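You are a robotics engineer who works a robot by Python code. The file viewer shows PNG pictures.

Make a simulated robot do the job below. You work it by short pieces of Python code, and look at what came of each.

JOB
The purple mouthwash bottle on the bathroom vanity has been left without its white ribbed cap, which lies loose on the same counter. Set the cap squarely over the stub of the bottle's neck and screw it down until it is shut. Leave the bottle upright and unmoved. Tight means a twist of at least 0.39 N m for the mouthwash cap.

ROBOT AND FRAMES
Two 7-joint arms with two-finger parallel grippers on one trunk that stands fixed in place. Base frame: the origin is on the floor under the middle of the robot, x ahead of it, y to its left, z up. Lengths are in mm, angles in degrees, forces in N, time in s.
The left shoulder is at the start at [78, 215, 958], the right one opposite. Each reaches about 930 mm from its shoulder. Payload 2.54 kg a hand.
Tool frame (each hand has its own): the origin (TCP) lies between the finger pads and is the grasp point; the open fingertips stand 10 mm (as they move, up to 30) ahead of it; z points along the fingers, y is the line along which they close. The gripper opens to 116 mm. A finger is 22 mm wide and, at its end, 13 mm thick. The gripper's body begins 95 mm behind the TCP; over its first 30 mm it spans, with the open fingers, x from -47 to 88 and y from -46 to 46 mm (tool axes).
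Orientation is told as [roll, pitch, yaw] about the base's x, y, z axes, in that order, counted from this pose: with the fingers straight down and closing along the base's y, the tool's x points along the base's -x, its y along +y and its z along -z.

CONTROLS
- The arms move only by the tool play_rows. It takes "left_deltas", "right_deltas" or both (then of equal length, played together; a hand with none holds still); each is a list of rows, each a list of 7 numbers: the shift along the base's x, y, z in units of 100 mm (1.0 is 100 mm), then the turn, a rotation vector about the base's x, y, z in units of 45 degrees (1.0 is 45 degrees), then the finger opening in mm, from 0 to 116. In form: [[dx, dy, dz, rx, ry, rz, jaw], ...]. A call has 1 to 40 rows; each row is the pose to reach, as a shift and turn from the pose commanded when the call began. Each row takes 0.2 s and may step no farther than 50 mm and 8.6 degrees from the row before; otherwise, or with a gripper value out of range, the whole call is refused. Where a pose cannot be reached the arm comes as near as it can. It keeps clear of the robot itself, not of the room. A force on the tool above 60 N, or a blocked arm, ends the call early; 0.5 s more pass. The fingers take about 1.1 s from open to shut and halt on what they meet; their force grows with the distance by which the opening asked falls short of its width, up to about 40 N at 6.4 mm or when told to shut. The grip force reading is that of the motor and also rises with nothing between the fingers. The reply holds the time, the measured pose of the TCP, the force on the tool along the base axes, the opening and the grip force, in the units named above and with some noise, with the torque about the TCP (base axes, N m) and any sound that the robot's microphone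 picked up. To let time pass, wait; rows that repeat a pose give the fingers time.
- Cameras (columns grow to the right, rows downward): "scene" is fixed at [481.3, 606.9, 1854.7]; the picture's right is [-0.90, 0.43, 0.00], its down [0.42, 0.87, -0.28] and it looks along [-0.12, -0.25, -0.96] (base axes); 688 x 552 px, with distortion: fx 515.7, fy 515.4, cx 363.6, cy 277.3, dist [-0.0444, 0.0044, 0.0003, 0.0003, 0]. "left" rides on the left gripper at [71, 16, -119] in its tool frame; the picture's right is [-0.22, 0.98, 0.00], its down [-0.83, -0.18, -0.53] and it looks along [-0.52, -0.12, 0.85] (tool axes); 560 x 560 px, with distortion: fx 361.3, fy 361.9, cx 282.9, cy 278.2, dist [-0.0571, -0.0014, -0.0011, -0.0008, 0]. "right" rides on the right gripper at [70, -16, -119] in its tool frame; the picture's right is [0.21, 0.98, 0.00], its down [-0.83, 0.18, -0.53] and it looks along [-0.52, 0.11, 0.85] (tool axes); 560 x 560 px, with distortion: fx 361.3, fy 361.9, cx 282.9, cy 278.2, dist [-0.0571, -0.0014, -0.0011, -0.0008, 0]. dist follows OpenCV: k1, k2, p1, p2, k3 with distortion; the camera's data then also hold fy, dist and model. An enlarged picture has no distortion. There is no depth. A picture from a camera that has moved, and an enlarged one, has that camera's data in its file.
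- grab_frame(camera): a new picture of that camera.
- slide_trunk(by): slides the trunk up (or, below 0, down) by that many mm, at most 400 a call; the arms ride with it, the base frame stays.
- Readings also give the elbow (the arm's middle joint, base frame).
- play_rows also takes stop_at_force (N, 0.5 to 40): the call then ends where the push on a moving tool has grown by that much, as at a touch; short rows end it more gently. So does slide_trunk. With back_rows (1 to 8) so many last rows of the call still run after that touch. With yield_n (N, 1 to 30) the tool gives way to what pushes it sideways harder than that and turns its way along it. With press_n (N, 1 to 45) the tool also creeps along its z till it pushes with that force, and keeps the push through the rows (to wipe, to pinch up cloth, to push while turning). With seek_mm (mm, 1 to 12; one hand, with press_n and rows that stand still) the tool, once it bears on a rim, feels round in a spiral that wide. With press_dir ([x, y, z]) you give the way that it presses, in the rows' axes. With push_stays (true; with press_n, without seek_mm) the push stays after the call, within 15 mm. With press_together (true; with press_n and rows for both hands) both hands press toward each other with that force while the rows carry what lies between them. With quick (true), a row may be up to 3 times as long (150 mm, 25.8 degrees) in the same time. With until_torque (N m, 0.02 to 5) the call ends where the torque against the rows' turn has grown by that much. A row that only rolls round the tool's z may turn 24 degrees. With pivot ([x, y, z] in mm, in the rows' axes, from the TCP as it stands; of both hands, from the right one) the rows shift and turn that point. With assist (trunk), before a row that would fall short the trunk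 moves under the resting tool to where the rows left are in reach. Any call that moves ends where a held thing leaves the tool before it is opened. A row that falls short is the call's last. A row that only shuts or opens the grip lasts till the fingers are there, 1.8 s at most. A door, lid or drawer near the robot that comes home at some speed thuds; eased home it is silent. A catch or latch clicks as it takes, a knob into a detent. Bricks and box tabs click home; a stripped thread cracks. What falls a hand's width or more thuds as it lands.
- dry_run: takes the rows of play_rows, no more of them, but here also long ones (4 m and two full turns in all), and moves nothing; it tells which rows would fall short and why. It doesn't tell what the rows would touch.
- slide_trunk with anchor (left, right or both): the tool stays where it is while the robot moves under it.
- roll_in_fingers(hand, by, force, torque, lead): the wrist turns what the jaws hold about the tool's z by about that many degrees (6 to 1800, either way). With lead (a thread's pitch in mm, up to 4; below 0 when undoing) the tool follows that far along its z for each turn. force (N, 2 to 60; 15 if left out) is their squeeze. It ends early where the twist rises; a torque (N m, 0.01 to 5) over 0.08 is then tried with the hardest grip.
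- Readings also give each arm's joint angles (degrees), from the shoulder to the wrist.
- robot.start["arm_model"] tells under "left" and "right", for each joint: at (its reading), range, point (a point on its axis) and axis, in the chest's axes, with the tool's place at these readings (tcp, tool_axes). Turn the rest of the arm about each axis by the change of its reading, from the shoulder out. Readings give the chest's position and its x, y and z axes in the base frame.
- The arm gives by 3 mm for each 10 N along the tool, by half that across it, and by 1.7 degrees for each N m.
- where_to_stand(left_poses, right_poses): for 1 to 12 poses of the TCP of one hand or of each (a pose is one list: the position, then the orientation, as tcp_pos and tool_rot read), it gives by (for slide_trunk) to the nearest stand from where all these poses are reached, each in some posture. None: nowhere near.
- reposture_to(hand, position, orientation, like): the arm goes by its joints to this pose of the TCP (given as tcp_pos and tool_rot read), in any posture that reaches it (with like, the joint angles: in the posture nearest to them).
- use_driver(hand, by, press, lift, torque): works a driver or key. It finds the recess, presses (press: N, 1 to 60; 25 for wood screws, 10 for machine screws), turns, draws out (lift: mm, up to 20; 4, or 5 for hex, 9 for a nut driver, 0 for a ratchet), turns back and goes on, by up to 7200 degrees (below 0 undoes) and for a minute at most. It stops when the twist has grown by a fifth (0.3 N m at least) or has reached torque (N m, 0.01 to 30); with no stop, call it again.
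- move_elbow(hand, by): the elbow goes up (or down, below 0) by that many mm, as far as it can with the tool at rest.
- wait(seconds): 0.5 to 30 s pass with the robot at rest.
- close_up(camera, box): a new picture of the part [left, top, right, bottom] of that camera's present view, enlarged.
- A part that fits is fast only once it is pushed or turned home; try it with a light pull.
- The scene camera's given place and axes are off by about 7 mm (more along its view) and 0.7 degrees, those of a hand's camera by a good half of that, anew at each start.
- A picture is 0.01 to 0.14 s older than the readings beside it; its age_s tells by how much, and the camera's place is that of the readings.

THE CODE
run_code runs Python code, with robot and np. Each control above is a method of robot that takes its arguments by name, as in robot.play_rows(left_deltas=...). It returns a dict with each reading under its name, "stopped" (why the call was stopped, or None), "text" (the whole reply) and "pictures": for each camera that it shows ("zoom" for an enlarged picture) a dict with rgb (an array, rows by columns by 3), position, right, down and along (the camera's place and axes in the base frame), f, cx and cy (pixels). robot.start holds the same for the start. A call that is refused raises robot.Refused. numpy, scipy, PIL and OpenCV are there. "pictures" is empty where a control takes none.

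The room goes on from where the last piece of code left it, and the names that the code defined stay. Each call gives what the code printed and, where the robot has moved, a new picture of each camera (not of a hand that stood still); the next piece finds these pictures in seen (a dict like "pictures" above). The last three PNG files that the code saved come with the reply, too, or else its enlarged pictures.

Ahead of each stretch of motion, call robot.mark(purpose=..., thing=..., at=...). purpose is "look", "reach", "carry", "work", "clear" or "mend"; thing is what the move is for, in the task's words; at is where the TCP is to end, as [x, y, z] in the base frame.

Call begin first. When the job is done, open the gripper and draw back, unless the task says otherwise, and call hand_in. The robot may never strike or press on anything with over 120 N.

Request:
begin()

```text
The code runs in /workdir/runs/start0.
time: 0.0
left_tcp_pos: [323.3, 460.7, 1224.8]
left_tool_rot: [0.1, 0.0, 0.0]
left_wrist_force: [0.0, -0.2, -0.4]
left_wrist_torque: [-0.02, -0.02, 0.02]
left_gripper_width: 116.0
left_finger_force: 0.1
left_joint angles: [166.4, -4.6, 112.5, 62.8, 15.8, 115.2, 120.1]
left_elbow: [167.0, 204.8, 1298.8]
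right_tcp_pos: [331.0, 40.1, 1149.4]
right_tool_rot: [0.0, 0.0, 0.0]
right_wrist_force: [0.4, -0.2, 0.6]
right_wrist_torque: [-0.01, 0.03, -0.02]
right_gripper_width: 116.2
right_finger_force: 0.0
right_joint angles: [139.5, 10.5, -76.1, 79.2, -41.3, 115.2, -93.3]
right_elbow: [300.2, -260.3, 1223.8]
trunk travel left (down, up): [-195.0, 94.0]
chest position: [48.0, -0.1, 957.6]
chest axes: [[1.0, 0.0, 0.0], [0.0, 1.0, 0.0], [0.0, 0.0, 1.0]]
at 0 s; pictures: scene, right, left
```

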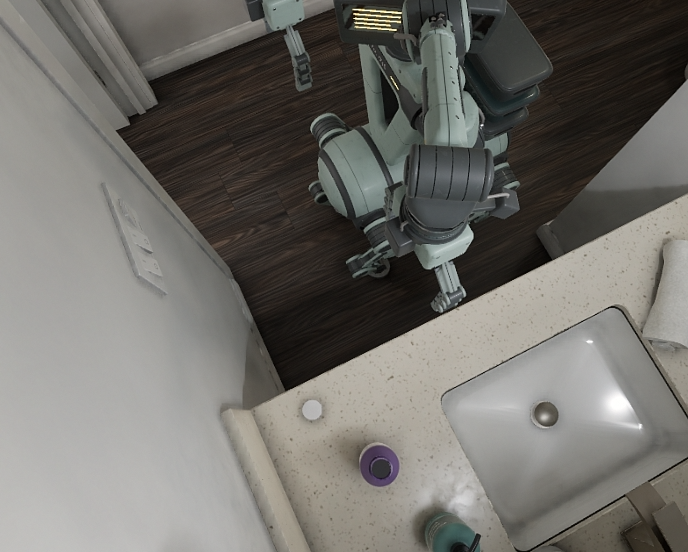

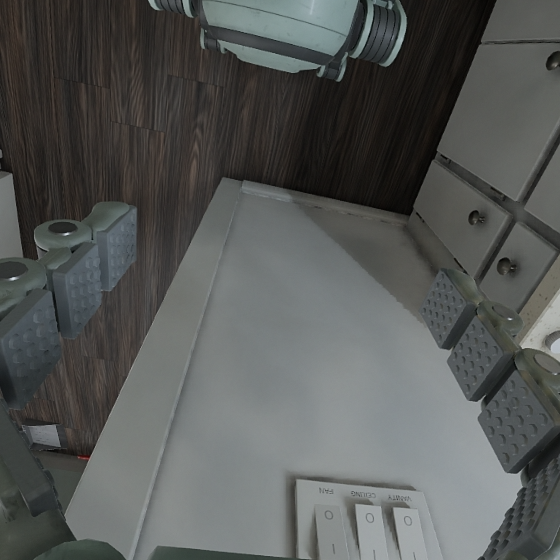

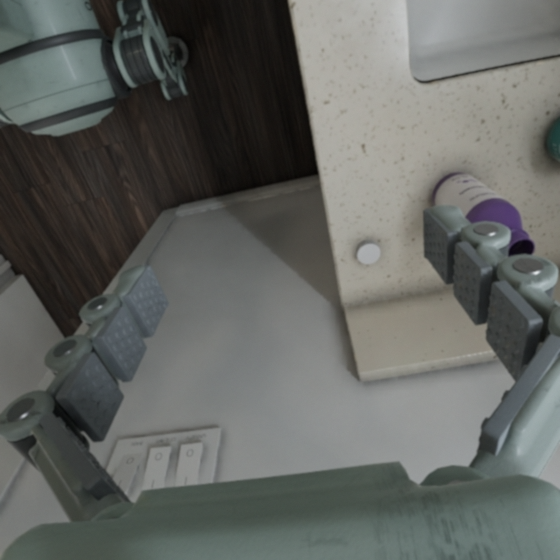

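```python
import json
s=robot.start
for k,v in s.items():
    if k not in('pictures','text'): print(k,v)
for c,p in s['pictures'].items():
    print(c,{k:v for k,v in p.items() if k!='rgb'})
z1=robot.close_up(camera='scene',box=[280,380,440,520])
z2=robot.close_up(camera='left',box=[400,140,560,300])
z3=robot.close_up(camera='left',box=[320,205,420,305])
for z in (z1,z2,z3):
    print({k:(v if k!='rgb' else v.shape) for k,v in z['pictures']['zoom'].items()})
```

```text
stopped None
time 0.0
left_tcp_pos [323.3, 460.7, 1224.8]
left_tool_rot [0.1, 0.0, 0.0]
left_wrist_force [0.0, -0.2, -0.4]
left_wrist_torque [-0.02, -0.02, 0.02]
left_gripper_width 116.0
left_finger_force 0.1
left_joint angles [166.4, -4.6, 112.5, 62.8, 15.8, 115.2, 120.1]
left_elbow [167.0, 204.8, 1298.8]
right_tcp_pos [331.0, 40.1, 1149.4]
right_tool_rot [0.0, 0.0, 0.0]
right_wrist_force [0.4, -0.2, 0.6]
right_wrist_torque [-0.01, 0.03, -0.02]
right_gripper_width 116.2
right_finger_force 0.0
right_joint angles [139.5, 10.5, -76.1, 79.2, -41.3, 115.2, -93.3]
right_elbow [300.2, -260.3, 1223.8]
trunk travel left (down, up) [-195.0, 94.0]
chest position [48.0, -0.1, 957.6]
chest axes [[1.0, 0.0, 0.0], [0.0, 1.0, 0.0], [0.0, 0.0, 1.0]]
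arm_model {'left': {'at': [166.38, -4.56, 112.53, 62.79, 15.85, 115.16, 120.08], 'range': [[-66.0, 170.0], [-23.0, 147.0], [-147.0, 147.0], [2.0, 144.0], [-164.0, 164.0], [-115.0, 115.0], [-172.0, 172.0]], 'point': [[30.0, 150.6, 0.0], [30.0, 215.0, 0.0], [54.6, 206.6, 101.7], [119.9, 205.6, 338.7], [169.9, 280.9, 402.5], [274.9, 461.8, 501.0], [274.9, 461.9, 446.0]], 'axis': [[0.0, -1.0, 0.0], [-0.9719, 0.0, 0.2355], [-0.2347, 0.0796, -0.9688], [-0.8905, 0.3819, 0.2471], [-0.4539, -0.7825, -0.4262], [-0.865, 0.5017, 0.0001], [-0.0005, -0.0011, 1.0]], 'slides': [False, False, False, False, False, False, False], 'tcp': [275.0, 462.0, 266.0], 'tool_axes': [[-1.0, 0.0005, -0.0005], [0.0005, 1.0, 0.0011], [0.0005, 0.0011, -1.0]]}, 'right': {'at': [139.48, 10.5, -76.11, 79.19, -41.27, 115.16, -93.33], 'range': [[-66.0, 170.0], [-23.0, 147.0], [-147.0, 147.0], [2.0, 144.0], [-164.0, 164.0], [-115.0, 115.0], [-172.0, 172.0]], 'point': [[30.0, -150.6, 0.0], [30.0, -215.0, 0.0], [97.1, -234.1, 78.5], [252.2, -259.7, 267.4], [270.9, -168.6, 327.3], [283.3, 40.3, 425.7], [283.2, 40.3, 370.7]], 'axis': [[0.0, -1.0, 0.0], [0.7602, 0.0, -0.6497], [0.6388, -0.1823, 0.7474], [-0.7664, -0.236, 0.5975], [0.0536, 0.9034, 0.4255], [-0.9983, 0.0589, 0.0007], [-0.0007, 0.0004, -1.0]], 'slides': [False, False, False, False, False, False, False], 'tcp': [283.1, 40.4, 190.7], 'tool_axes': [[-1.0, 0.0007, 0.0007], [0.0007, 1.0, 0.0004], [-0.0007, 0.0004, -1.0]]}}
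scene {'position': array([ 481.3,  606.9, 1854.7]), 'right': array([-0.9014,  0.433 ,  0.    ]), 'down': array([ 0.4161,  0.8661, -0.2771]), 'along': array([-0.12  , -0.2497, -0.9609]), 'f': 515.7, 'cx': 363.6, 'cy': 277.3, 'fy': 515.4, 'dist': array([-0.0444,  0.0044,  0.0003,  0.0003,  0.    ]), 'model': 'radial', 'age_s': 0.087}
right {'position': array([ 260.7,   24.8, 1268.8]), 'right': array([-2.134e-01,  9.770e-01,  1.000e-04]), 'down': array([0.8267, 0.1804, 0.533 ]), 'along': array([ 0.5207,  0.1138, -0.8461]), 'f': 361.3, 'cx': 282.9, 'cy': 278.2, 'fy': 361.9, 'dist': array([-0.0571, -0.0014, -0.0011, -0.0008,  0.    ]), 'model': 'radial', 'age_s': 0.036}
left {'position': array([ 252.5,  477. , 1343.1]), 'right': array([ 2.154e-01,  9.765e-01, -1.000e-04]), 'down': array([ 0.8252, -0.1819,  0.5347]), 'along': array([ 0.5221, -0.1152, -0.845 ]), 'f': 361.3, 'cx': 282.9, 'cy': 278.2, 'fy': 361.9, 'dist': array([-0.0571, -0.0014, -0.0011, -0.0008,  0.    ]), 'model': 'radial', 'age_s': 0.026}
{'position': array([ 481.3,  606.9, 1854.7]), 'right': array([-0.9014,  0.433 ,  0.    ]), 'down': array([ 0.4161,  0.8661, -0.2771]), 'along': array([-0.12  , -0.2497, -0.9609]), 'f': 1982.2, 'cx': 358.2, 'cy': -395.6, 'age_s': 0.087, 'rgb': (548, 688, 3)}
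{'position': array([ 252.5,  477. , 1343.1]), 'right': array([ 2.154e-01,  9.765e-01, -1.000e-04]), 'down': array([ 0.8252, -0.1819,  0.5347]), 'along': array([ 0.5221, -0.1152, -0.845 ]), 'f': 1168.1, 'cx': -381.4, 'cy': 476.5, 'age_s': 0.026, 'rgb': (560, 560, 3)}
{'position': array([ 252.5,  477. , 1343.1]), 'right': array([ 2.154e-01,  9.765e-01, -1.000e-04]), 'down': array([ 0.8252, -0.1819,  0.5347]), 'along': array([ 0.5221, -0.1152, -0.845 ]), 'f': 1992.1, 'cx': -204.9, 'cy': 408.8, 'age_s': 0.026, 'rgb': (560, 560, 3)}
at 0 s; pictures: 002_zoom.png, 003_zoom.png, 004_zoom.png
```

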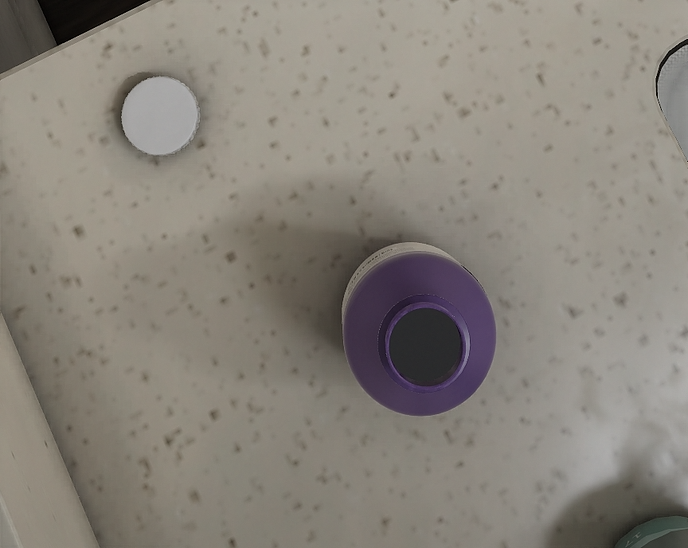

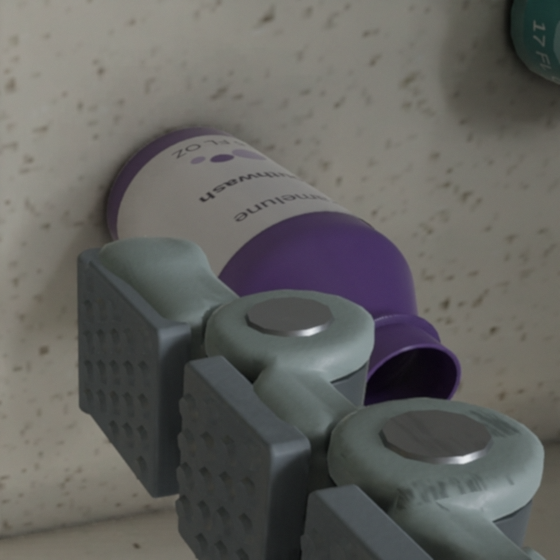

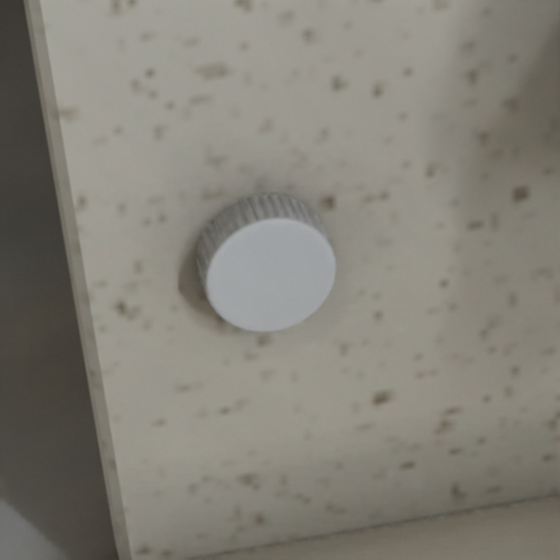

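```python
import cv2
from PIL import Image
from scipy.spatial.transform import Rotation as Rot
np.set_printoptions(precision=2,suppress=True)
def ray(p,u,v):
    fx=p['f'];fy=p.get('fy',fx)
    if 'dist' in p:
        K=np.array([[fx,0,p['cx']],[0,fy,p['cy']],[0,0,1]])
        x,y=cv2.undistortPoints(np.array([[[u,v]]],float),K,np.array(p['dist']))[0,0]
    else:
        x=(u-p['cx'])/fx;y=(v-p['cy'])/fy
    d=x*np.array(p['right'])+y*np.array(p['down'])+np.array(p['along'])
    return np.array(p['position'],float),d/np.linalg.norm(d)
def proj(p,P):
    P=np.atleast_2d(P)-np.array(p['position'])
    z=P@np.array(p['along']);x=P@np.array(p['right'])/z;y=P@np.array(p['down'])/z
    if 'dist' in p:
        k1,k2,p1,p2,k3=p['dist'];r2=x*x+y*y;g=1+k1*r2+k2*r2*r2
        x,y=x*g+2*p1*x*y+p2*(r2+2*x*x),y*g+p1*(r2+2*y*y)+2*p2*x*y
    return np.c_[p['cx']+p['f']*x,p['cy']+p.get('fy',p['f'])*y]
def tri(*rays):
    A=np.zeros((3,3));b=np.zeros(3)
    for o,d in rays:
        M=np.eye(3)-np.outer(d,d);A+=M;b+=M@o
    P=np.linalg.solve(A,b)
    return P,[round(float(np.linalg.norm(np.cross(P-o,d))),2) for o,d in rays]
def atz(r,z):
    o,d=r;return o+d*(z-o[2])/d[2]
Z1,Z2,Z3=[z['pictures']['zoom'] for z in (z1,z2,z3)]
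S0,L0,R0=[s['pictures'][k] for k in('scene','left','right')]
print('cap top',tri(ray(Z1,160,116),ray(Z3,271,275)))
print('neck top',tri(ray(Z1,426,347),ray(Z2,411,383)))
print('counter corner',tri(ray(S0,252,410),ray(L0,343,307)))
print('splash top front',tri(ray(S0,222,412),ray(L0,361,383)))
print('sink corner',tri(ray(S0,443,397),ray(L0,415,78)))
for zc in (860,870):
  for nm,uv in dict(edge1=(255,408),edge2=(687,195),splash=(315,550),soap=(445,532),sink=(443,397),sink2=(520,548),towel=(650,340)).items():
    print(nm,atz(ray(S0,*uv),zc))
print('floor wall', atz(ray(S0,228,268),0),atz(ray(S0,287,390),0),atz(ray(R0,222,178),0),atz(ray(R0,410,215),0))
print('switch',tri(ray(R0,296,480),ray(L0,113,440)),tri(ray(R0,424,492),ray(L0,221,428)))
```

```text
cap top (array([554.91, 545.31, 834.61]), [7.62, 7.62])
neck top (array([ 481.55,  682.57, 1010.55]), [5.96, 5.96])
counter corner (array([664.23, 492.68, 816.65]), [6.39, 6.39])
splash top front (array([681.22, 493.98, 981.09]), [6.83, 6.83])
sink corner (array([315.95, 629.59, 836.25]), [5.65, 5.65])
edge1 [651.77 490.53 860.  ]
edge2 [-347.81  482.89  860.  ]
splash [650.78 761.95 860.  ]
soap [430.75 835.19 860.  ]
sink [323.9  625.28 860.  ]
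sink2 [323.72 917.06 860.  ]
towel [-94.75 707.73 860.  ]
edge1 [650.06 491.7  870.  ]
edge2 [-339.48  484.14  870.  ]
splash [649.08 760.39 870.  ]
soap [431.25 832.89 870.  ]
sink [325.48 625.09 870.  ]
sink2 [325.3  913.95 870.  ]
towel [-88.96 706.71 870.  ]
floor wall [ 695.25 -129.71    0.  ] [672.96 381.3    0.  ] [ 677.75 -105.15    0.  ] [664.78 603.97   0.  ]
switch (array([ 666.49,  130.73, 1038.71]), [5.5, 5.5]) (array([ 669.44,  296.41, 1037.38]), [4.69, 4.69])
at 0 s; pictures: none, as the robot has not moved
```

```python
def mosaic(cam,region,n,F):
    l,t,r,b=region; tiles=[]
    nx,ny=n
    w=(r-l)/nx;h=(b-t)/ny
    W0,H0=(688,552) if cam=='scene' else (560,560)
    for j in range(ny):
        for i in range(nx):
            box=[max(0,l+i*w-4),max(0,t+j*h-4),min(W0,l+(i+1)*w+4),min(H0,t+(j+1)*h+4)]
            tiles.append(robot.close_up(camera=cam,box=[int(round(x)) for x in box])['pictures']['zoom'])
    p0=s['pictures'][cam]; k=F/p0['f']
    W=int((r-l)*k*1.04);H=int((b-t)*k*1.04)
    cx=(p0['cx']-l)*k*1.04;cy=(p0['cy']-t)*k*1.04
    acc=np.zeros((H,W,3));ws=np.zeros((H,W))
    for T in tiles:
        a=F/T['f'];M=np.array([[a,0,cx-a*T['cx']],[0,a,cy-a*T['cy']]])
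        hh,ww=T['rgb'].shape[:2]
        wt=np.minimum.outer(np.minimum(np.arange(hh),hh-1-np.arange(hh)),np.minimum(np.arange(ww),ww-1-np.arange(ww))).astype(np.float32)
        wt=np.clip(wt-1,0,30)
        im=cv2.warpAffine(T['rgb'].astype(np.float32),M,(W,H),flags=cv2.INTER_CUBIC);wt=cv2.warpAffine(wt,M,(W,H))
        acc+=im*wt[...,None];ws+=wt
    out={k_:np.mean([T[k_] for T in tiles],0) for k_ in('position','right','down','along')}
    out.update(f=F,cx=cx,cy=cy,rgb=np.clip(acc/np.maximum(ws,1e-6)[...,None],0,255).astype(np.uint8))
    return out
ML0=mosaic('left',(0,0,560,560),(4,4),1300)
MS0=mosaic('scene',(220,290,540,552),(3,3),2000)
Image.fromarray(ML0['rgb']).save('ML0.png');Image.fromarray(MS0['rgb']).save('MS0.png')
print(ML0['cx'],ML0['cy'],ML0['rgb'].shape,MS0['cx'],MS0['cy'],MS0['rgb'].shape)
R00=np.diag([-1.,1,-1])
def rpy2R(r): return Rot.from_euler('xyz',r,degrees=True).as_matrix()@R00
def R2rpy(R): return Rot.from_matrix(R@R00.T).as_euler('xyz',degrees=True)
d=np.array([482-78,683+215,0.]);print('dist',np.linalg.norm(d));d/=np.linalg.norm(d)
Rr=np.c_[[0,0,1],np.cross(d,[0,0,1]),d]
for back in (0,20,40,60,70):
    P=np.array([482,683,920])-back*d
    try: print(back,robot.where_to_stand(right_poses=[list(P)+list(R2rpy(Rr))])['text'])
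    except Exception as e: print(e)
print(robot.where_to_stand(left_poses=[[555,545,845,0,0,40],[482,683,1020,0,0,40],[482,683,1080,0,0,40]])['text'])
```

```text
1058.62385828951 1041.036257957376 (2095, 2095, 3) 579.1894512313361 -51.2235796005429 (1056, 1290, 3)
dist 984.6928455107206
solution.py:74: UserWarning: Gimbal lock detected. Setting third angle to zero since it is not possible to uniquely determine all angles.
0 by: None
20 by: None
40 by: None
60 by: None
70 by: None
by: None
at 0 s; pictures: scene, MS0.png
```

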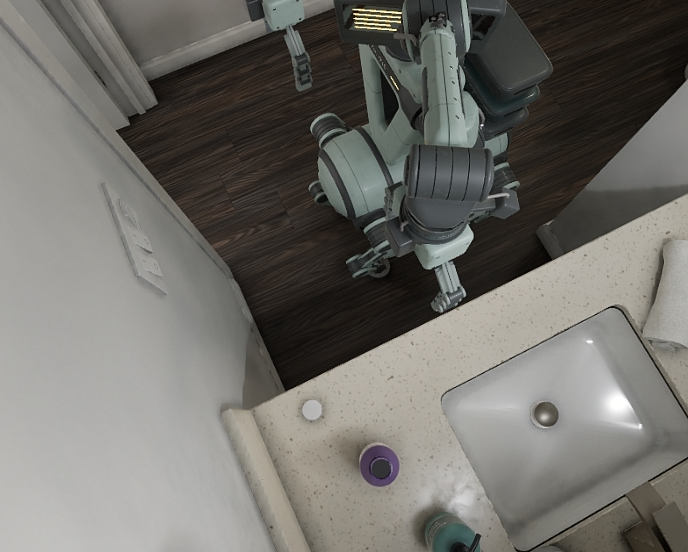

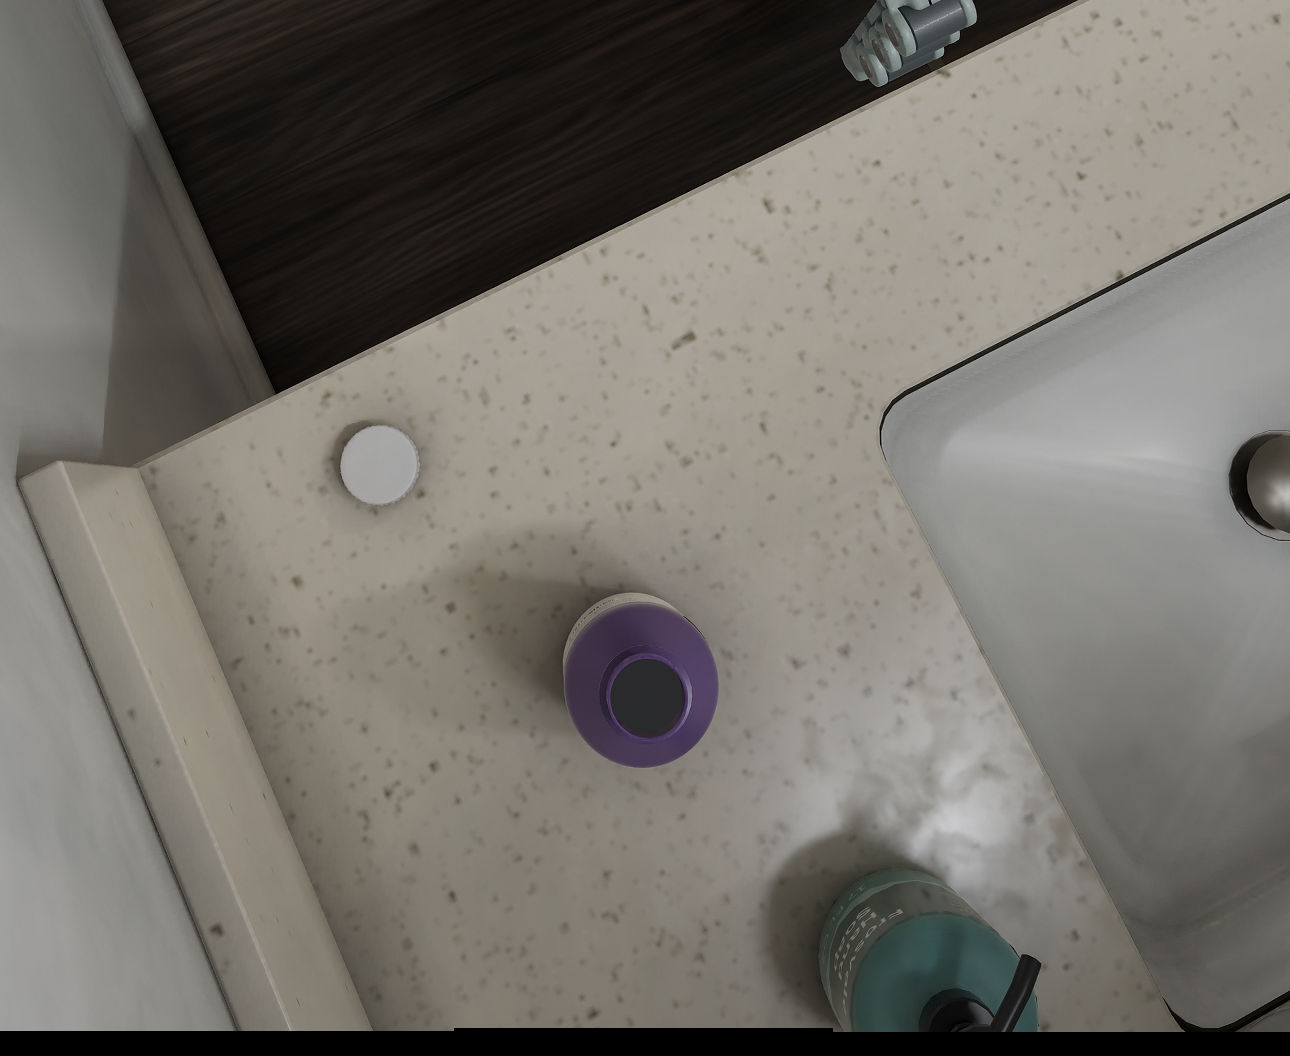

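```python
import warnings;warnings.filterwarnings('ignore')
for P in ([555,545,835],[555,545,1050],[482,683,1010],[482,683,1030],[482,683,1050],[482,683,1080]):
    print(P,[ (y,robot.where_to_stand(left_poses=[P+[0,0,y]])['text']) for y in (40,0,-90,180)])
for back in (80,100,120,150,180,220):
    P=np.array([482,683,920])-back*d
    print(back,P,robot.where_to_stand(right_poses=[list(P)+list(R2rpy(Rr))])['text'])
p0=np.array(s['left_tcp_pos'])
rows=[list((np.array(P)-p0)/100)+[0,0,y/45,70] for P,y in (([555,545,950],40),([555,545,835],40),([555,545,1000],40),([520,610,1050],40),([482,683,1045],40),([482,683,1020],40),([482,683,1020],-100),([482,683,1020],-200),([482,683,1020],-280))]
print(robot.dry_run(left_deltas=rows)['text'])
```

```text
[555, 545, 835] [(40, 'by: 0.0'), (0, 'by: 0.0'), (-90, 'by: 0.0'), (180, 'by: 0.0')]
[555, 545, 1050] [(40, 'by: None'), (0, 'by: None'), (-90, 'by: None'), (180, 'by: None')]
[482, 683, 1010] [(40, 'by: None'), (0, 'by: None'), (-90, 'by: None'), (180, 'by: None')]
[482, 683, 1030] [(40, 'by: None'), (0, 'by: None'), (-90, 'by: None'), (180, 'by: None')]
[482, 683, 1050] [(40, 'by: None'), (0, 'by: None'), (-90, 'by: None'), (180, 'by: None')]
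[482, 683, 1080] [(40, 'by: None'), (0, 'by: None'), (-90, 'by: None'), (180, 'by: None')]
80 [449.18 610.04 920.  ] by: None
100 [440.97 591.8  920.  ] by: None
120 [432.77 573.56 920.  ] by: None
150 [420.46 546.21 920.  ] by: None
180 [408.15 518.85 920.  ] by: None
220 [391.74 482.37 920.  ] by: 0.0
left hand would fall short: row 5 (row 5: joint 6 at its end (1 is at the shoulder); short by 19.0 mm and 0.0 degrees; another posture of the arm reaches the last pose; with assist the robot looks for a place from which the rows are in reach)
at 0 s; pictures: scene
```

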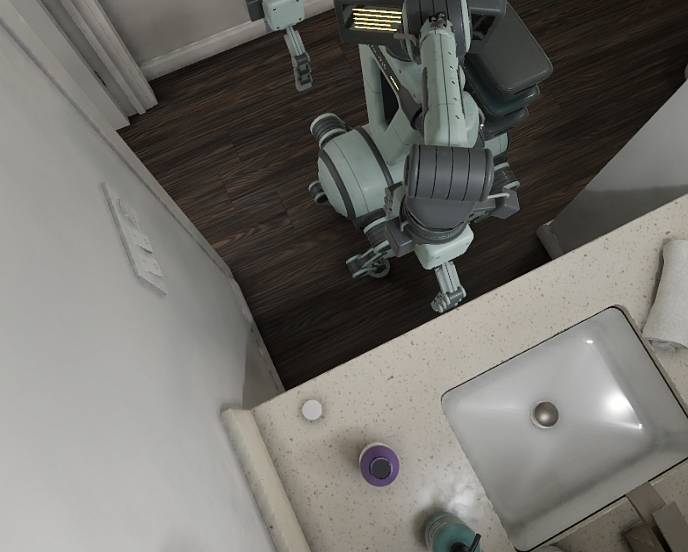

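View /workdir/runs/start0/ML0.png

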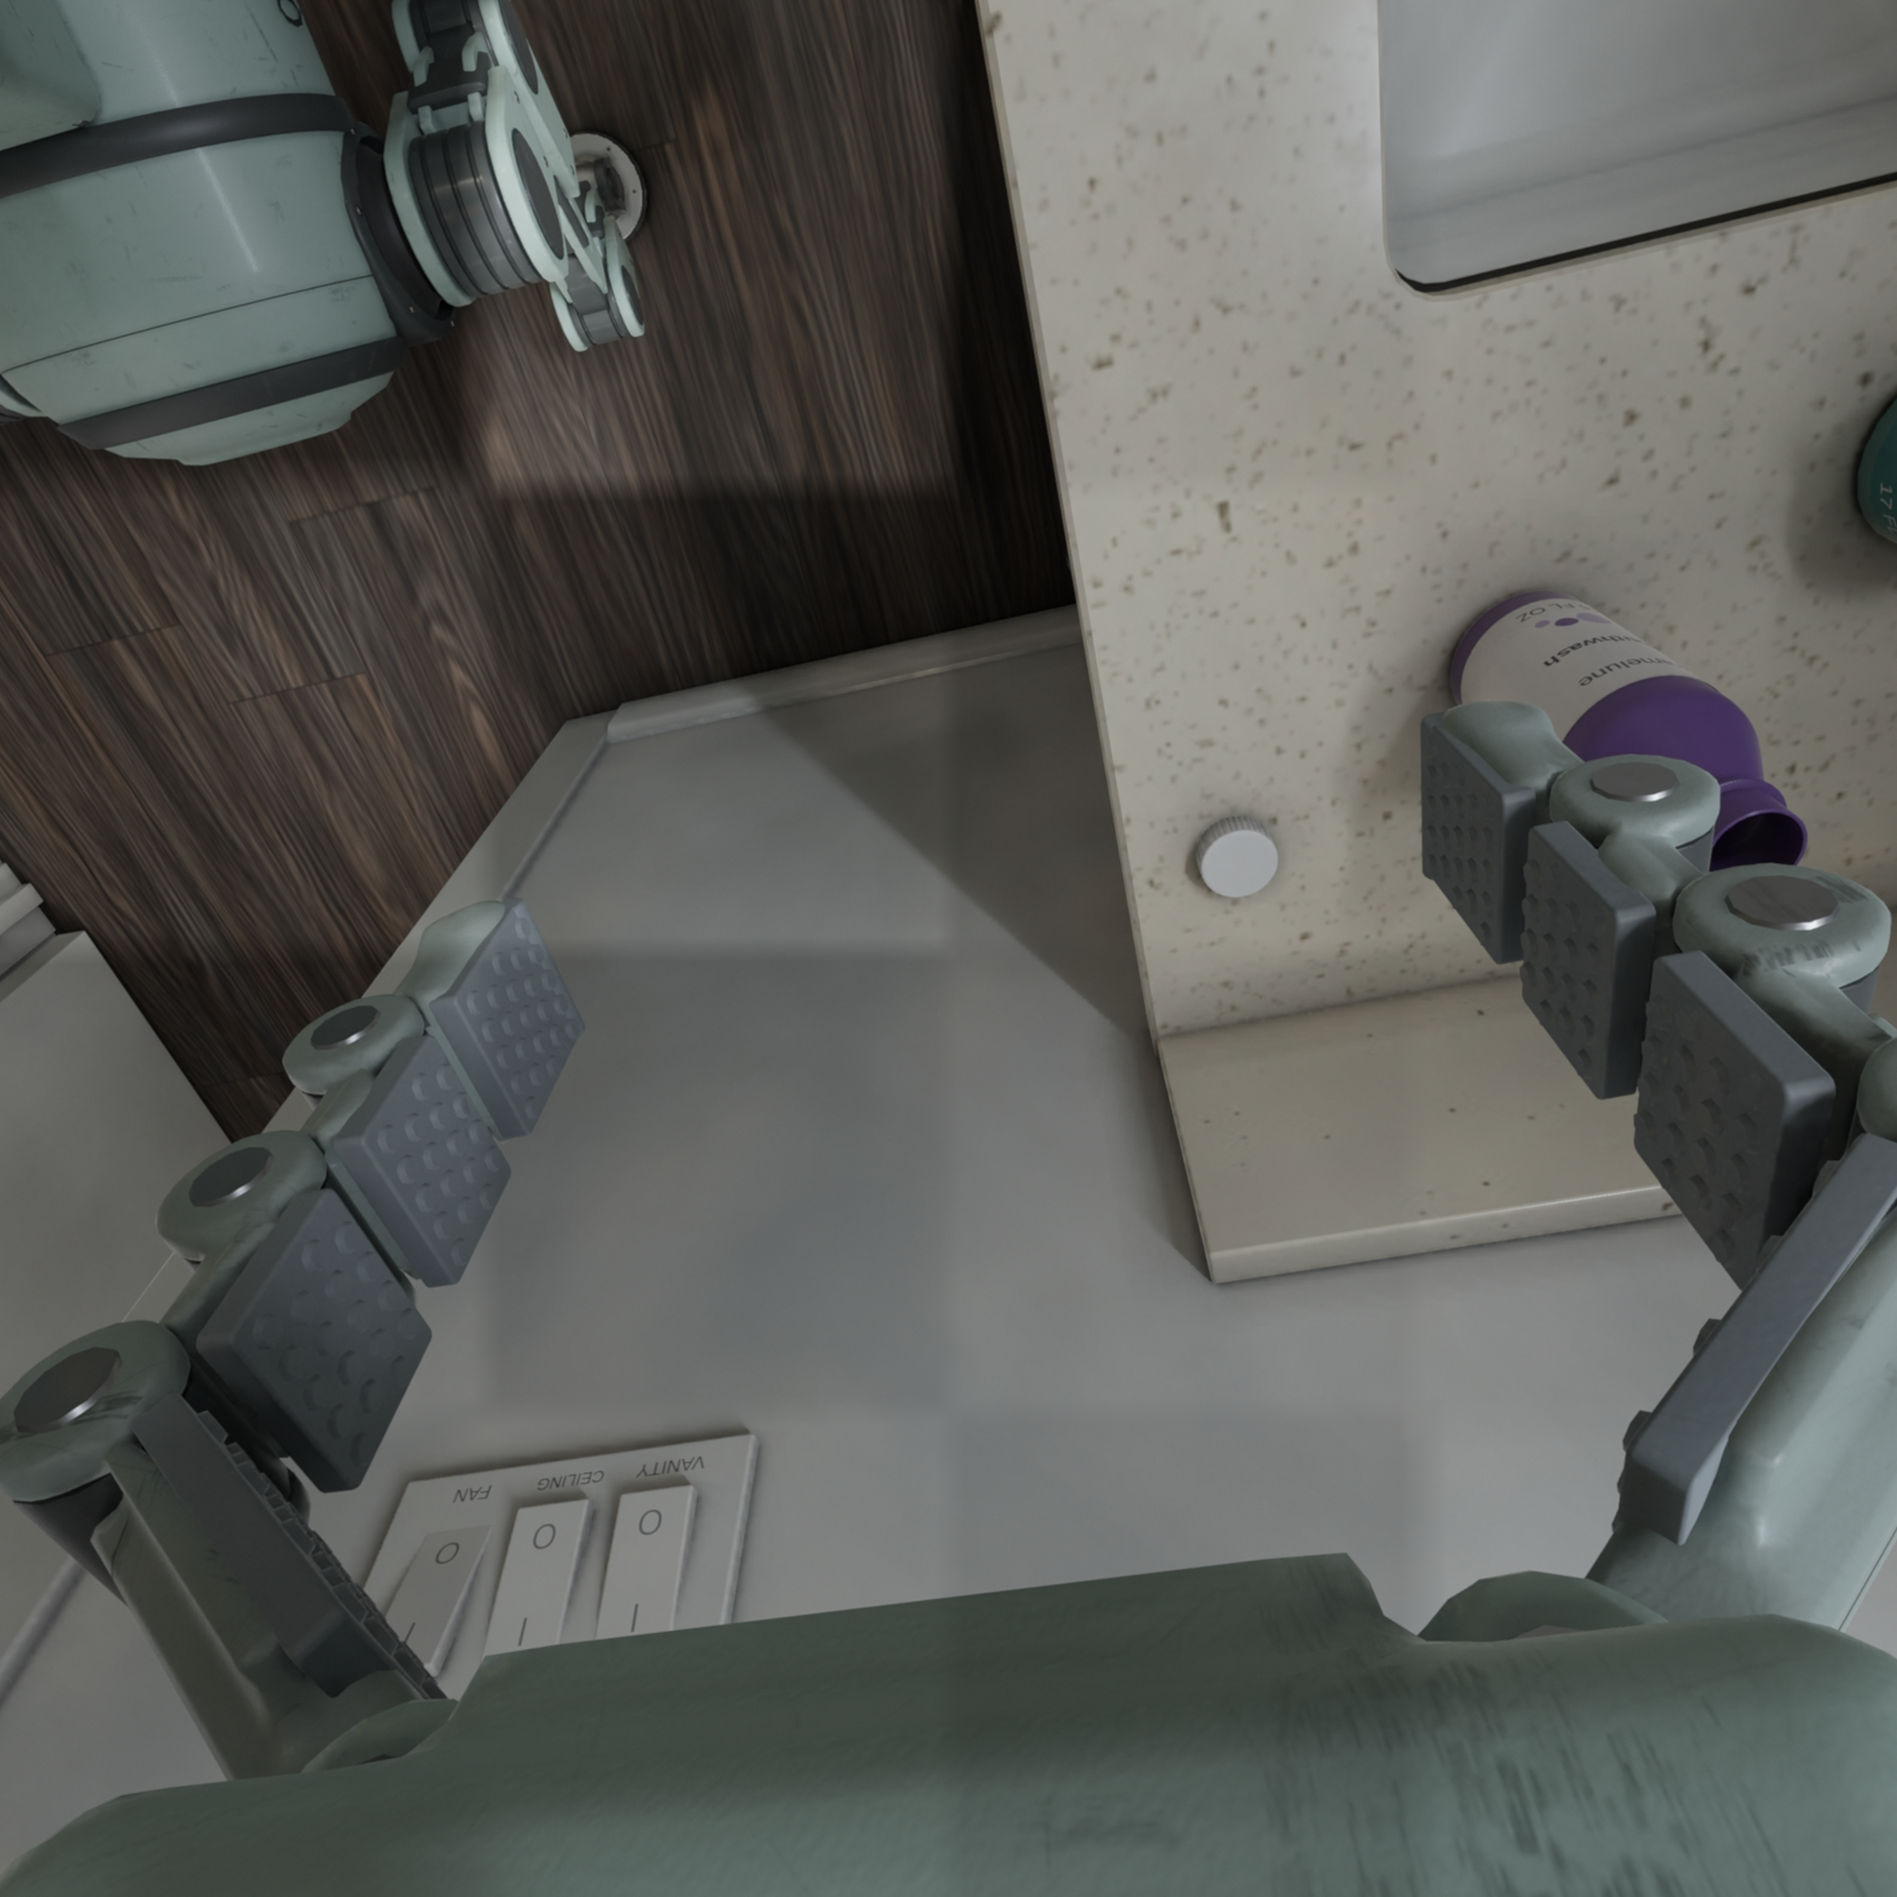

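```python
from scipy.optimize import least_squares
am=s['arm_model']['left']
def fk(q,chest=np.array([48,0,958.]),am=am):
    R=np.eye(3);t=np.zeros(3);pts=[]
    for i in range(7):
        a=np.array(am['axis'][i]);a=a/np.linalg.norm(a);p=np.array(am['point'][i])
        pts.append(R@p+t+chest)
        Ri=Rot.from_rotvec(a*np.radians(q[i]-am['at'][i])).as_matrix()
        t=R@(p-Ri@p)+t;R=R@Ri
    return R@np.array(am['tcp'])+t+chest,R@np.array(am['tool_axes']).T,np.array(pts)
def ik(P,Rt,q0,dz=0):
    lo,hi=np.array(am['range']).T
    ch=np.array([48,0,958.+dz])
    def f(q):
        p,R,_=fk(q,ch);return np.r_[p-P,Rot.from_matrix(R@Rt.T).as_rotvec()*300,0.01*(q-q0)]
    r=least_squares(f,np.clip(q0,lo+1,hi-1),bounds=(lo,hi));return r.x,np.linalg.norm(r.fun[:6]),fk(r.x,ch)[2][3]
q=np.array(s['left_joint angles'])
for P,y,dz in (([440,503,1100],20,0),([555,545,950],30,0),([555,545,850],30,0),([555,545,940],30,90),([520,610,1070],30,90),([482,683,1070],30,90),([482,683,1030],30,90)):
    q,e,el=ik(np.array(P,float),rpy2R([0,0,y]),q,dz);print(P,y,dz,q,round(e,2),el)
Rt0=rpy2R(s['left_tool_rot'])
def camtool(p,pos,rot):
    Rt=rpy2R(rot);o=dict(p);o['position']=Rt.T@(p['position']-np.array(pos))
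    for k in('right','down','along'):o[k]=Rt.T@p[k]
    return o
C0=camtool(ML0,s['left_tcp_pos'],s['left_tool_rot'])
np.set_printoptions(precision=4);print({k:C0[k] for k in('position','right','down','along')});np.set_printoptions(precision=2)
print(proj(C0,np.array([[11,58,10],[-11,58,10],[11,-58,10],[-11,-58,10.]]))*1932/2095)
def ortho(p,z,x0=250,x1=670,y0=470,y1=900,res=0.4):
    xs=np.arange(x0,x1,res);ys=np.arange(y0,y1,res);X,Y=np.meshgrid(xs,ys)
    P=np.c_[X.ravel(),Y.ravel(),np.full(X.size,z)]
    uv=proj(p,P).astype(np.float32);uv[(P-p['position'])@p['along']<20]=-1
    return cv2.remap(p['rgb'],uv[:,0].reshape(X.shape),uv[:,1].reshape(X.shape),cv2.INTER_LINEAR)
Image.fromarray(np.hstack([ortho(MS0,820),ortho(ML0,820)])).save('o.png')
```

```text
[440, 503, 1100] 20 0 [150.62  -1.19 113.61  67.23  27.63  99.86 141.86] 0.0 [ 256.78  226.07 1259.33]
[555, 545, 950] 30 0 [131.68   7.75 119.71  58.02  37.21  88.22 156.69] 0.0 [ 341.83  279.42 1179.65]
[555, 545, 850] 30 0 [126.46   6.77 123.52  68.22  40.71  75.66 153.  ] 0.0 [ 362.47  272.8  1154.53]
[555, 545, 940] 30 90 [126.46   6.77 123.52  68.22  40.71  75.66 153.  ] 0.0 [ 362.47  272.8  1244.53]
[520, 610, 1070] 30 90 [133.22  16.89 116.31  48.25  34.49  93.58 153.38] 0.0 [ 324.28  333.82 1267.35]
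[482, 683, 1070] 30 90 [132.48  28.86 114.53  35.36  32.72  97.67 150.4 ] 0.0 [ 303.16  399.87 1242.97]
[482, 683, 1030] 30 90 [131.3   26.73 115.51  43.74  33.39  90.98 148.06] 0.0 [ 312.38  388.53 1242.53]
{'position': array([  70.8   ,   16.5064, -118.2714]), 'right': array([-0.2154,  0.9765,  0.0018]), 'down': array([-0.8252, -0.181 , -0.535 ]), 'along': array([-0.5221, -0.1167,  0.8448])}
[[1453.43  721.69]
 [1454.8   889.25]
 [ 494.03  913.17]
 [ 564.26 1052.77]]
at 0 s; pictures: none, as the robot has not moved
```

```python
views=[dict(name='S0',cam='scene',p=MS0),dict(name='L0',cam='left',p=ML0)]
def corr(p,x):
    # x: translation (camera axes, mm), rotation (camera axes, deg)
    Rc=np.c_[p['right'],p['down'],p['along']]
    U,_,Vt=np.linalg.svd(Rc);Rc=U@Vt
    o=dict(p);o['position']=p['position']+Rc@x[:3]
    R2=Rc@Rot.from_rotvec(np.radians(x[3:6])).as_matrix()
    o['right'],o['down'],o['along']=R2.T
    return o
cal=dict(scene=np.zeros(6),left=np.zeros(6),zc=820.)
def V(v): return corr(v['p'],cal[v['cam']]+v.get('e',np.zeros(6)))
def hp(im):
    g=cv2.cvtColor(im,cv2.COLOR_RGB2GRAY).astype(np.float32)+1
    return cv2.GaussianBlur(g,(0,0),1.2)/cv2.GaussianBlur(g,(0,0),8)-1
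def match(va,vb,srch=50,hw=36,step=40,thr=0.65):
    pa,pb=V(va),V(vb);z=cal['zc']
    A,B=hp(ortho(pa,z)),hp(ortho(pb,z));out=[]
    Bp=cv2.copyMakeBorder(B,srch,srch,srch,srch,cv2.BORDER_CONSTANT,value=0)
    for r in range(hw+50,A.shape[0]-hw,step):
        for c in range(hw,A.shape[1]-hw-30,step):
            T=A[r-hw:r+hw,c-hw:c+hw]
            if T.std()<0.008 or T.std()>0.06 or T.max()>0.14: continue
            m=cv2.matchTemplate(Bp[r-hw:r+hw+2*srch,c-hw:c+hw+2*srch],T,cv2.TM_CCOEFF_NORMED)
            j,i=np.unravel_index(m.argmax(),m.shape)
            if m[j,i]<thr or min(i,j)<1 or max(i,j)>=2*srch: continue
            di=0.5*(m[j,i-1]-m[j,i+1])/(m[j,i-1]-2*m[j,i]+m[j,i+1]);dj=0.5*(m[j-1,i]-m[j+1,i])/(m[j-1,i]-2*m[j,i]+m[j+1,i])
            Pa=np.array([250+c*.4,470+r*.4,z]);Pb=Pa+np.array([i+di-srch,j+dj-srch,0])*.4
            if Pa[0]<335 and Pa[1]>605: continue
            out.append(np.r_[proj(pa,Pa)[0],proj(pb,Pb)[0]])
    return np.array(out)
def rays(p,uv):
    d=((uv[:,0]-p['cx'])/p['f'])[:,None]*p['right']+((uv[:,1]-p['cy'])/p['f'])[:,None]*p['down']+p['along']
    return d
def onz(p,uv,z):
    d=rays(p,np.atleast_2d(np.array(uv,float)));return p['position']+d*((z-p['position'][2])/d[:,2])[:,None]
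M={}
M[(0,1)]=match(views[0],views[1]);print(len(M[(0,1)]))
def BA(extra=None):
    nv=len(views)
    def f(x):
        ps=[corr(v['p'],(x[:6] if v['cam']=='scene' else x[6:12])+x[13+6*i:19+6*i]) for i,v in enumerate(views)]
        r=[x[:6]/[5,5,8,.5,.5,.5],x[6:12]/[2.5,2.5,4,.3,.3,.3]]
        for i,v in enumerate(views): r.append(x[13+6*i:19+6*i]/(np.array([.15,.15,.15,.02,.02,.02])*(0.01 if v['cam']=='scene' else 1)))
        for (a,b),m in M.items():
            if len(m)<4: continue
            e=((onz(ps[a],m[:,:2],x[12])-onz(ps[b],m[:,2:],x[12]))[:,:2]).ravel()/0.15
            r.append(np.sign(e)*np.sqrt(2*np.log1p(e*e/2)))
        if extra: r.append(extra(x,ps))
        return np.concatenate(r)
    x0=np.r_[cal['scene'],cal['left'],cal['zc'],np.concatenate([v.get('e',np.zeros(6)) for v in views])]
    r=least_squares(f,x0);x=r.x
    cal.update(scene=x[:6],left=x[6:12],zc=x[12])
    for i,v in enumerate(views): v['e']=x[13+6*i:19+6*i]
    sd=np.sqrt(np.diag(np.linalg.inv(r.jac.T@r.jac)))
    print(cal,'sd',sd[:13])
    for v in views: print(v['name'],v['e'])
    for (a,b),m in M.items():
        if len(m)>=4: print(a,b,len(m),np.median(np.linalg.norm(onz(V(views[a]),m[:,:2],x[12])-onz(V(views[b]),m[:,2:],x[12]),axis=1)).round(3))
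BA()
M[(0,1)]=match(views[0],views[1],srch=10);BA()
cS=lambda p:corr(p,cal['scene']);cL=lambda p:corr(p,cal['left'])
print('cap top',tri(ray(cS(Z1),160,116),ray(cL(Z3),271,275)))
print('neck top',tri(ray(cS(Z1),426,347),ray(cL(Z2),411,383)))
```

```text
247
{'scene': array([ 2.72,  3.12, 14.17, -0.47,  0.56,  0.2 ]), 'left': array([-0.51,  1.32, -2.58, -0.25,  0.06,  0.  ]), 'zc': np.float64(831.4458232179969)} sd [3.31 2.71 7.42 0.06 0.11 0.24 2.28 2.42 3.45 0.03 0.14 0.21 8.79]
S0 [ 0.  0.  0. -0.  0.  0.]
L0 [-0.  0. -0. -0.  0.  0.]
0 1 247 0.08
{'scene': array([ 0.71,  3.89,  6.69, -0.49,  0.55,  0.16]), 'left': array([-0.77,  0.48, -1.95, -0.24,  0.08, -0.03]), 'zc': np.float64(822.0996762896423)} sd [3.31 2.71 7.45 0.06 0.1  0.24 2.28 2.42 3.45 0.03 0.14 0.21 8.83]
S0 [ 0.  0.  0. -0.  0.  0.]
L0 [-0.  0. -0. -0.  0. -0.]
0 1 227 0.05
cap top (array([552.92, 552.01, 837.65]), [0.08, 0.08])
neck top (array([ 482.12,  689.57, 1008.55]), [0.68, 0.68])
at 0 s; pictures: none, as the robot has not moved
```

```python
def camat(pos,yaw,base=L0):
    C=camtool(base,s['left_tcp_pos'],s['left_tool_rot']);Rt=rpy2R([0,0,yaw]);o=dict(C)
    o['position']=Rt@C['position']+np.array(pos)
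    for k in('right','down','along'):o[k]=Rt@C[k]
    return o
for pos,y in (([440,507,1110],25),([440,507,1110],35),([460,515,1085],35),([480,523,1060],35),([420,500,1120],30)):
    print(pos,y,proj(camat(pos,y),np.array([[482,690,1009],[482,690,822],[553,552,838]])).round().tolist())
for uv in((520,205),(386,225),(392,255)): print(atz(ray(cS(S0),*uv),1400),atz(ray(cS(S0),*uv),1350))
```

```text
[440, 507, 1110] 25 [[506.0, 295.0], [425.0, 204.0], [299.0, 240.0]]
[440, 507, 1110] 35 [[474.0, 324.0], [407.0, 226.0], [281.0, 241.0]]
[460, 515, 1085] 35 [[499.0, 323.0], [417.0, 218.0], [281.0, 234.0]]
[480, 523, 1060] 35 [[529.0, 321.0], [429.0, 208.0], [281.0, 225.0]]
[420, 500, 1120] 30 [[478.0, 323.0], [411.0, 228.0], [290.0, 252.0]]
[ 259.38  498.88 1400.  ] [ 234.55  486.58 1350.  ]
[ 382.63  462.07 1400.  ] [ 371.58  445.65 1350.  ]
[ 390.83  490.62 1400.  ] [ 380.7   477.39 1350.  ]
at 0 s; pictures: none, as the robot has not moved
```

```python
def ease(n):
    t=np.arange(1,n+1)/n;return t*t*(3-2*t)*0.7+0.3*t
def line(dp,dyaw,j0,j1,n,rv=None):
    rv=np.array([0,0,dyaw],float) if rv is None else np.array(rv,float)
    return [[float(x) for x in np.r_[np.array(dp)*a/100,rv*a/45,j0+(j1-j0)*(k+1)/n]] for k,a in enumerate(ease(n))]
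def show(r):
    print({k:v for k,v in r.items() if k not in('pictures','text','chest axes') and not k.startswith('right_')})
cmd=np.array(s['left_tcp_pos'])
tgt=np.array([425,501,1110.])
robot.mark(purpose='reach',thing='white ribbed cap',at=[553,552,852])
r=robot.play_rows(left_deltas=line(tgt-cmd,35,116,116,7));cmd=tgt;show(r);r1=r
ML1=mosaic('left',(100,0,560,420),(3,3),1300)
N1=robot.close_up(camera='left',box=[415,280,515,380])['pictures']['zoom']
K1=robot.close_up(camera='left',box=[235,205,335,305])['pictures']['zoom']
Image.fromarray(ML1['rgb']).save('ML1.png');Image.fromarray(np.hstack([N1['rgb'],K1['rgb']])).save('NK1.png')
```

```text
{'stopped': None, 'time': 1.9, 'left_tcp_pos': [423.8, 501.3, 1109.0], 'left_tool_rot': [0.0, -0.3, 34.8], 'left_wrist_force': [0.3, -0.5, 0.7], 'left_wrist_torque': [0.01, 0.02, -0.01], 'left_gripper_width': 116.0, 'left_finger_force': 0.2, 'left_joint angles': [147.6, -3.6, 104.8, 68.7, 33.3, 102.8, 150.8], 'left_elbow': [268.0, 210.5, 1254.7], "left joints allow a turn about the tool's z of": [350.0, -30.0], 'trunk travel left (down, up)': [-195.0, 94.0], 'chest position': [47.9, -0.2, 957.5]}
at 2 s; pictures: scene, left, ML1.png, NK1.png
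```

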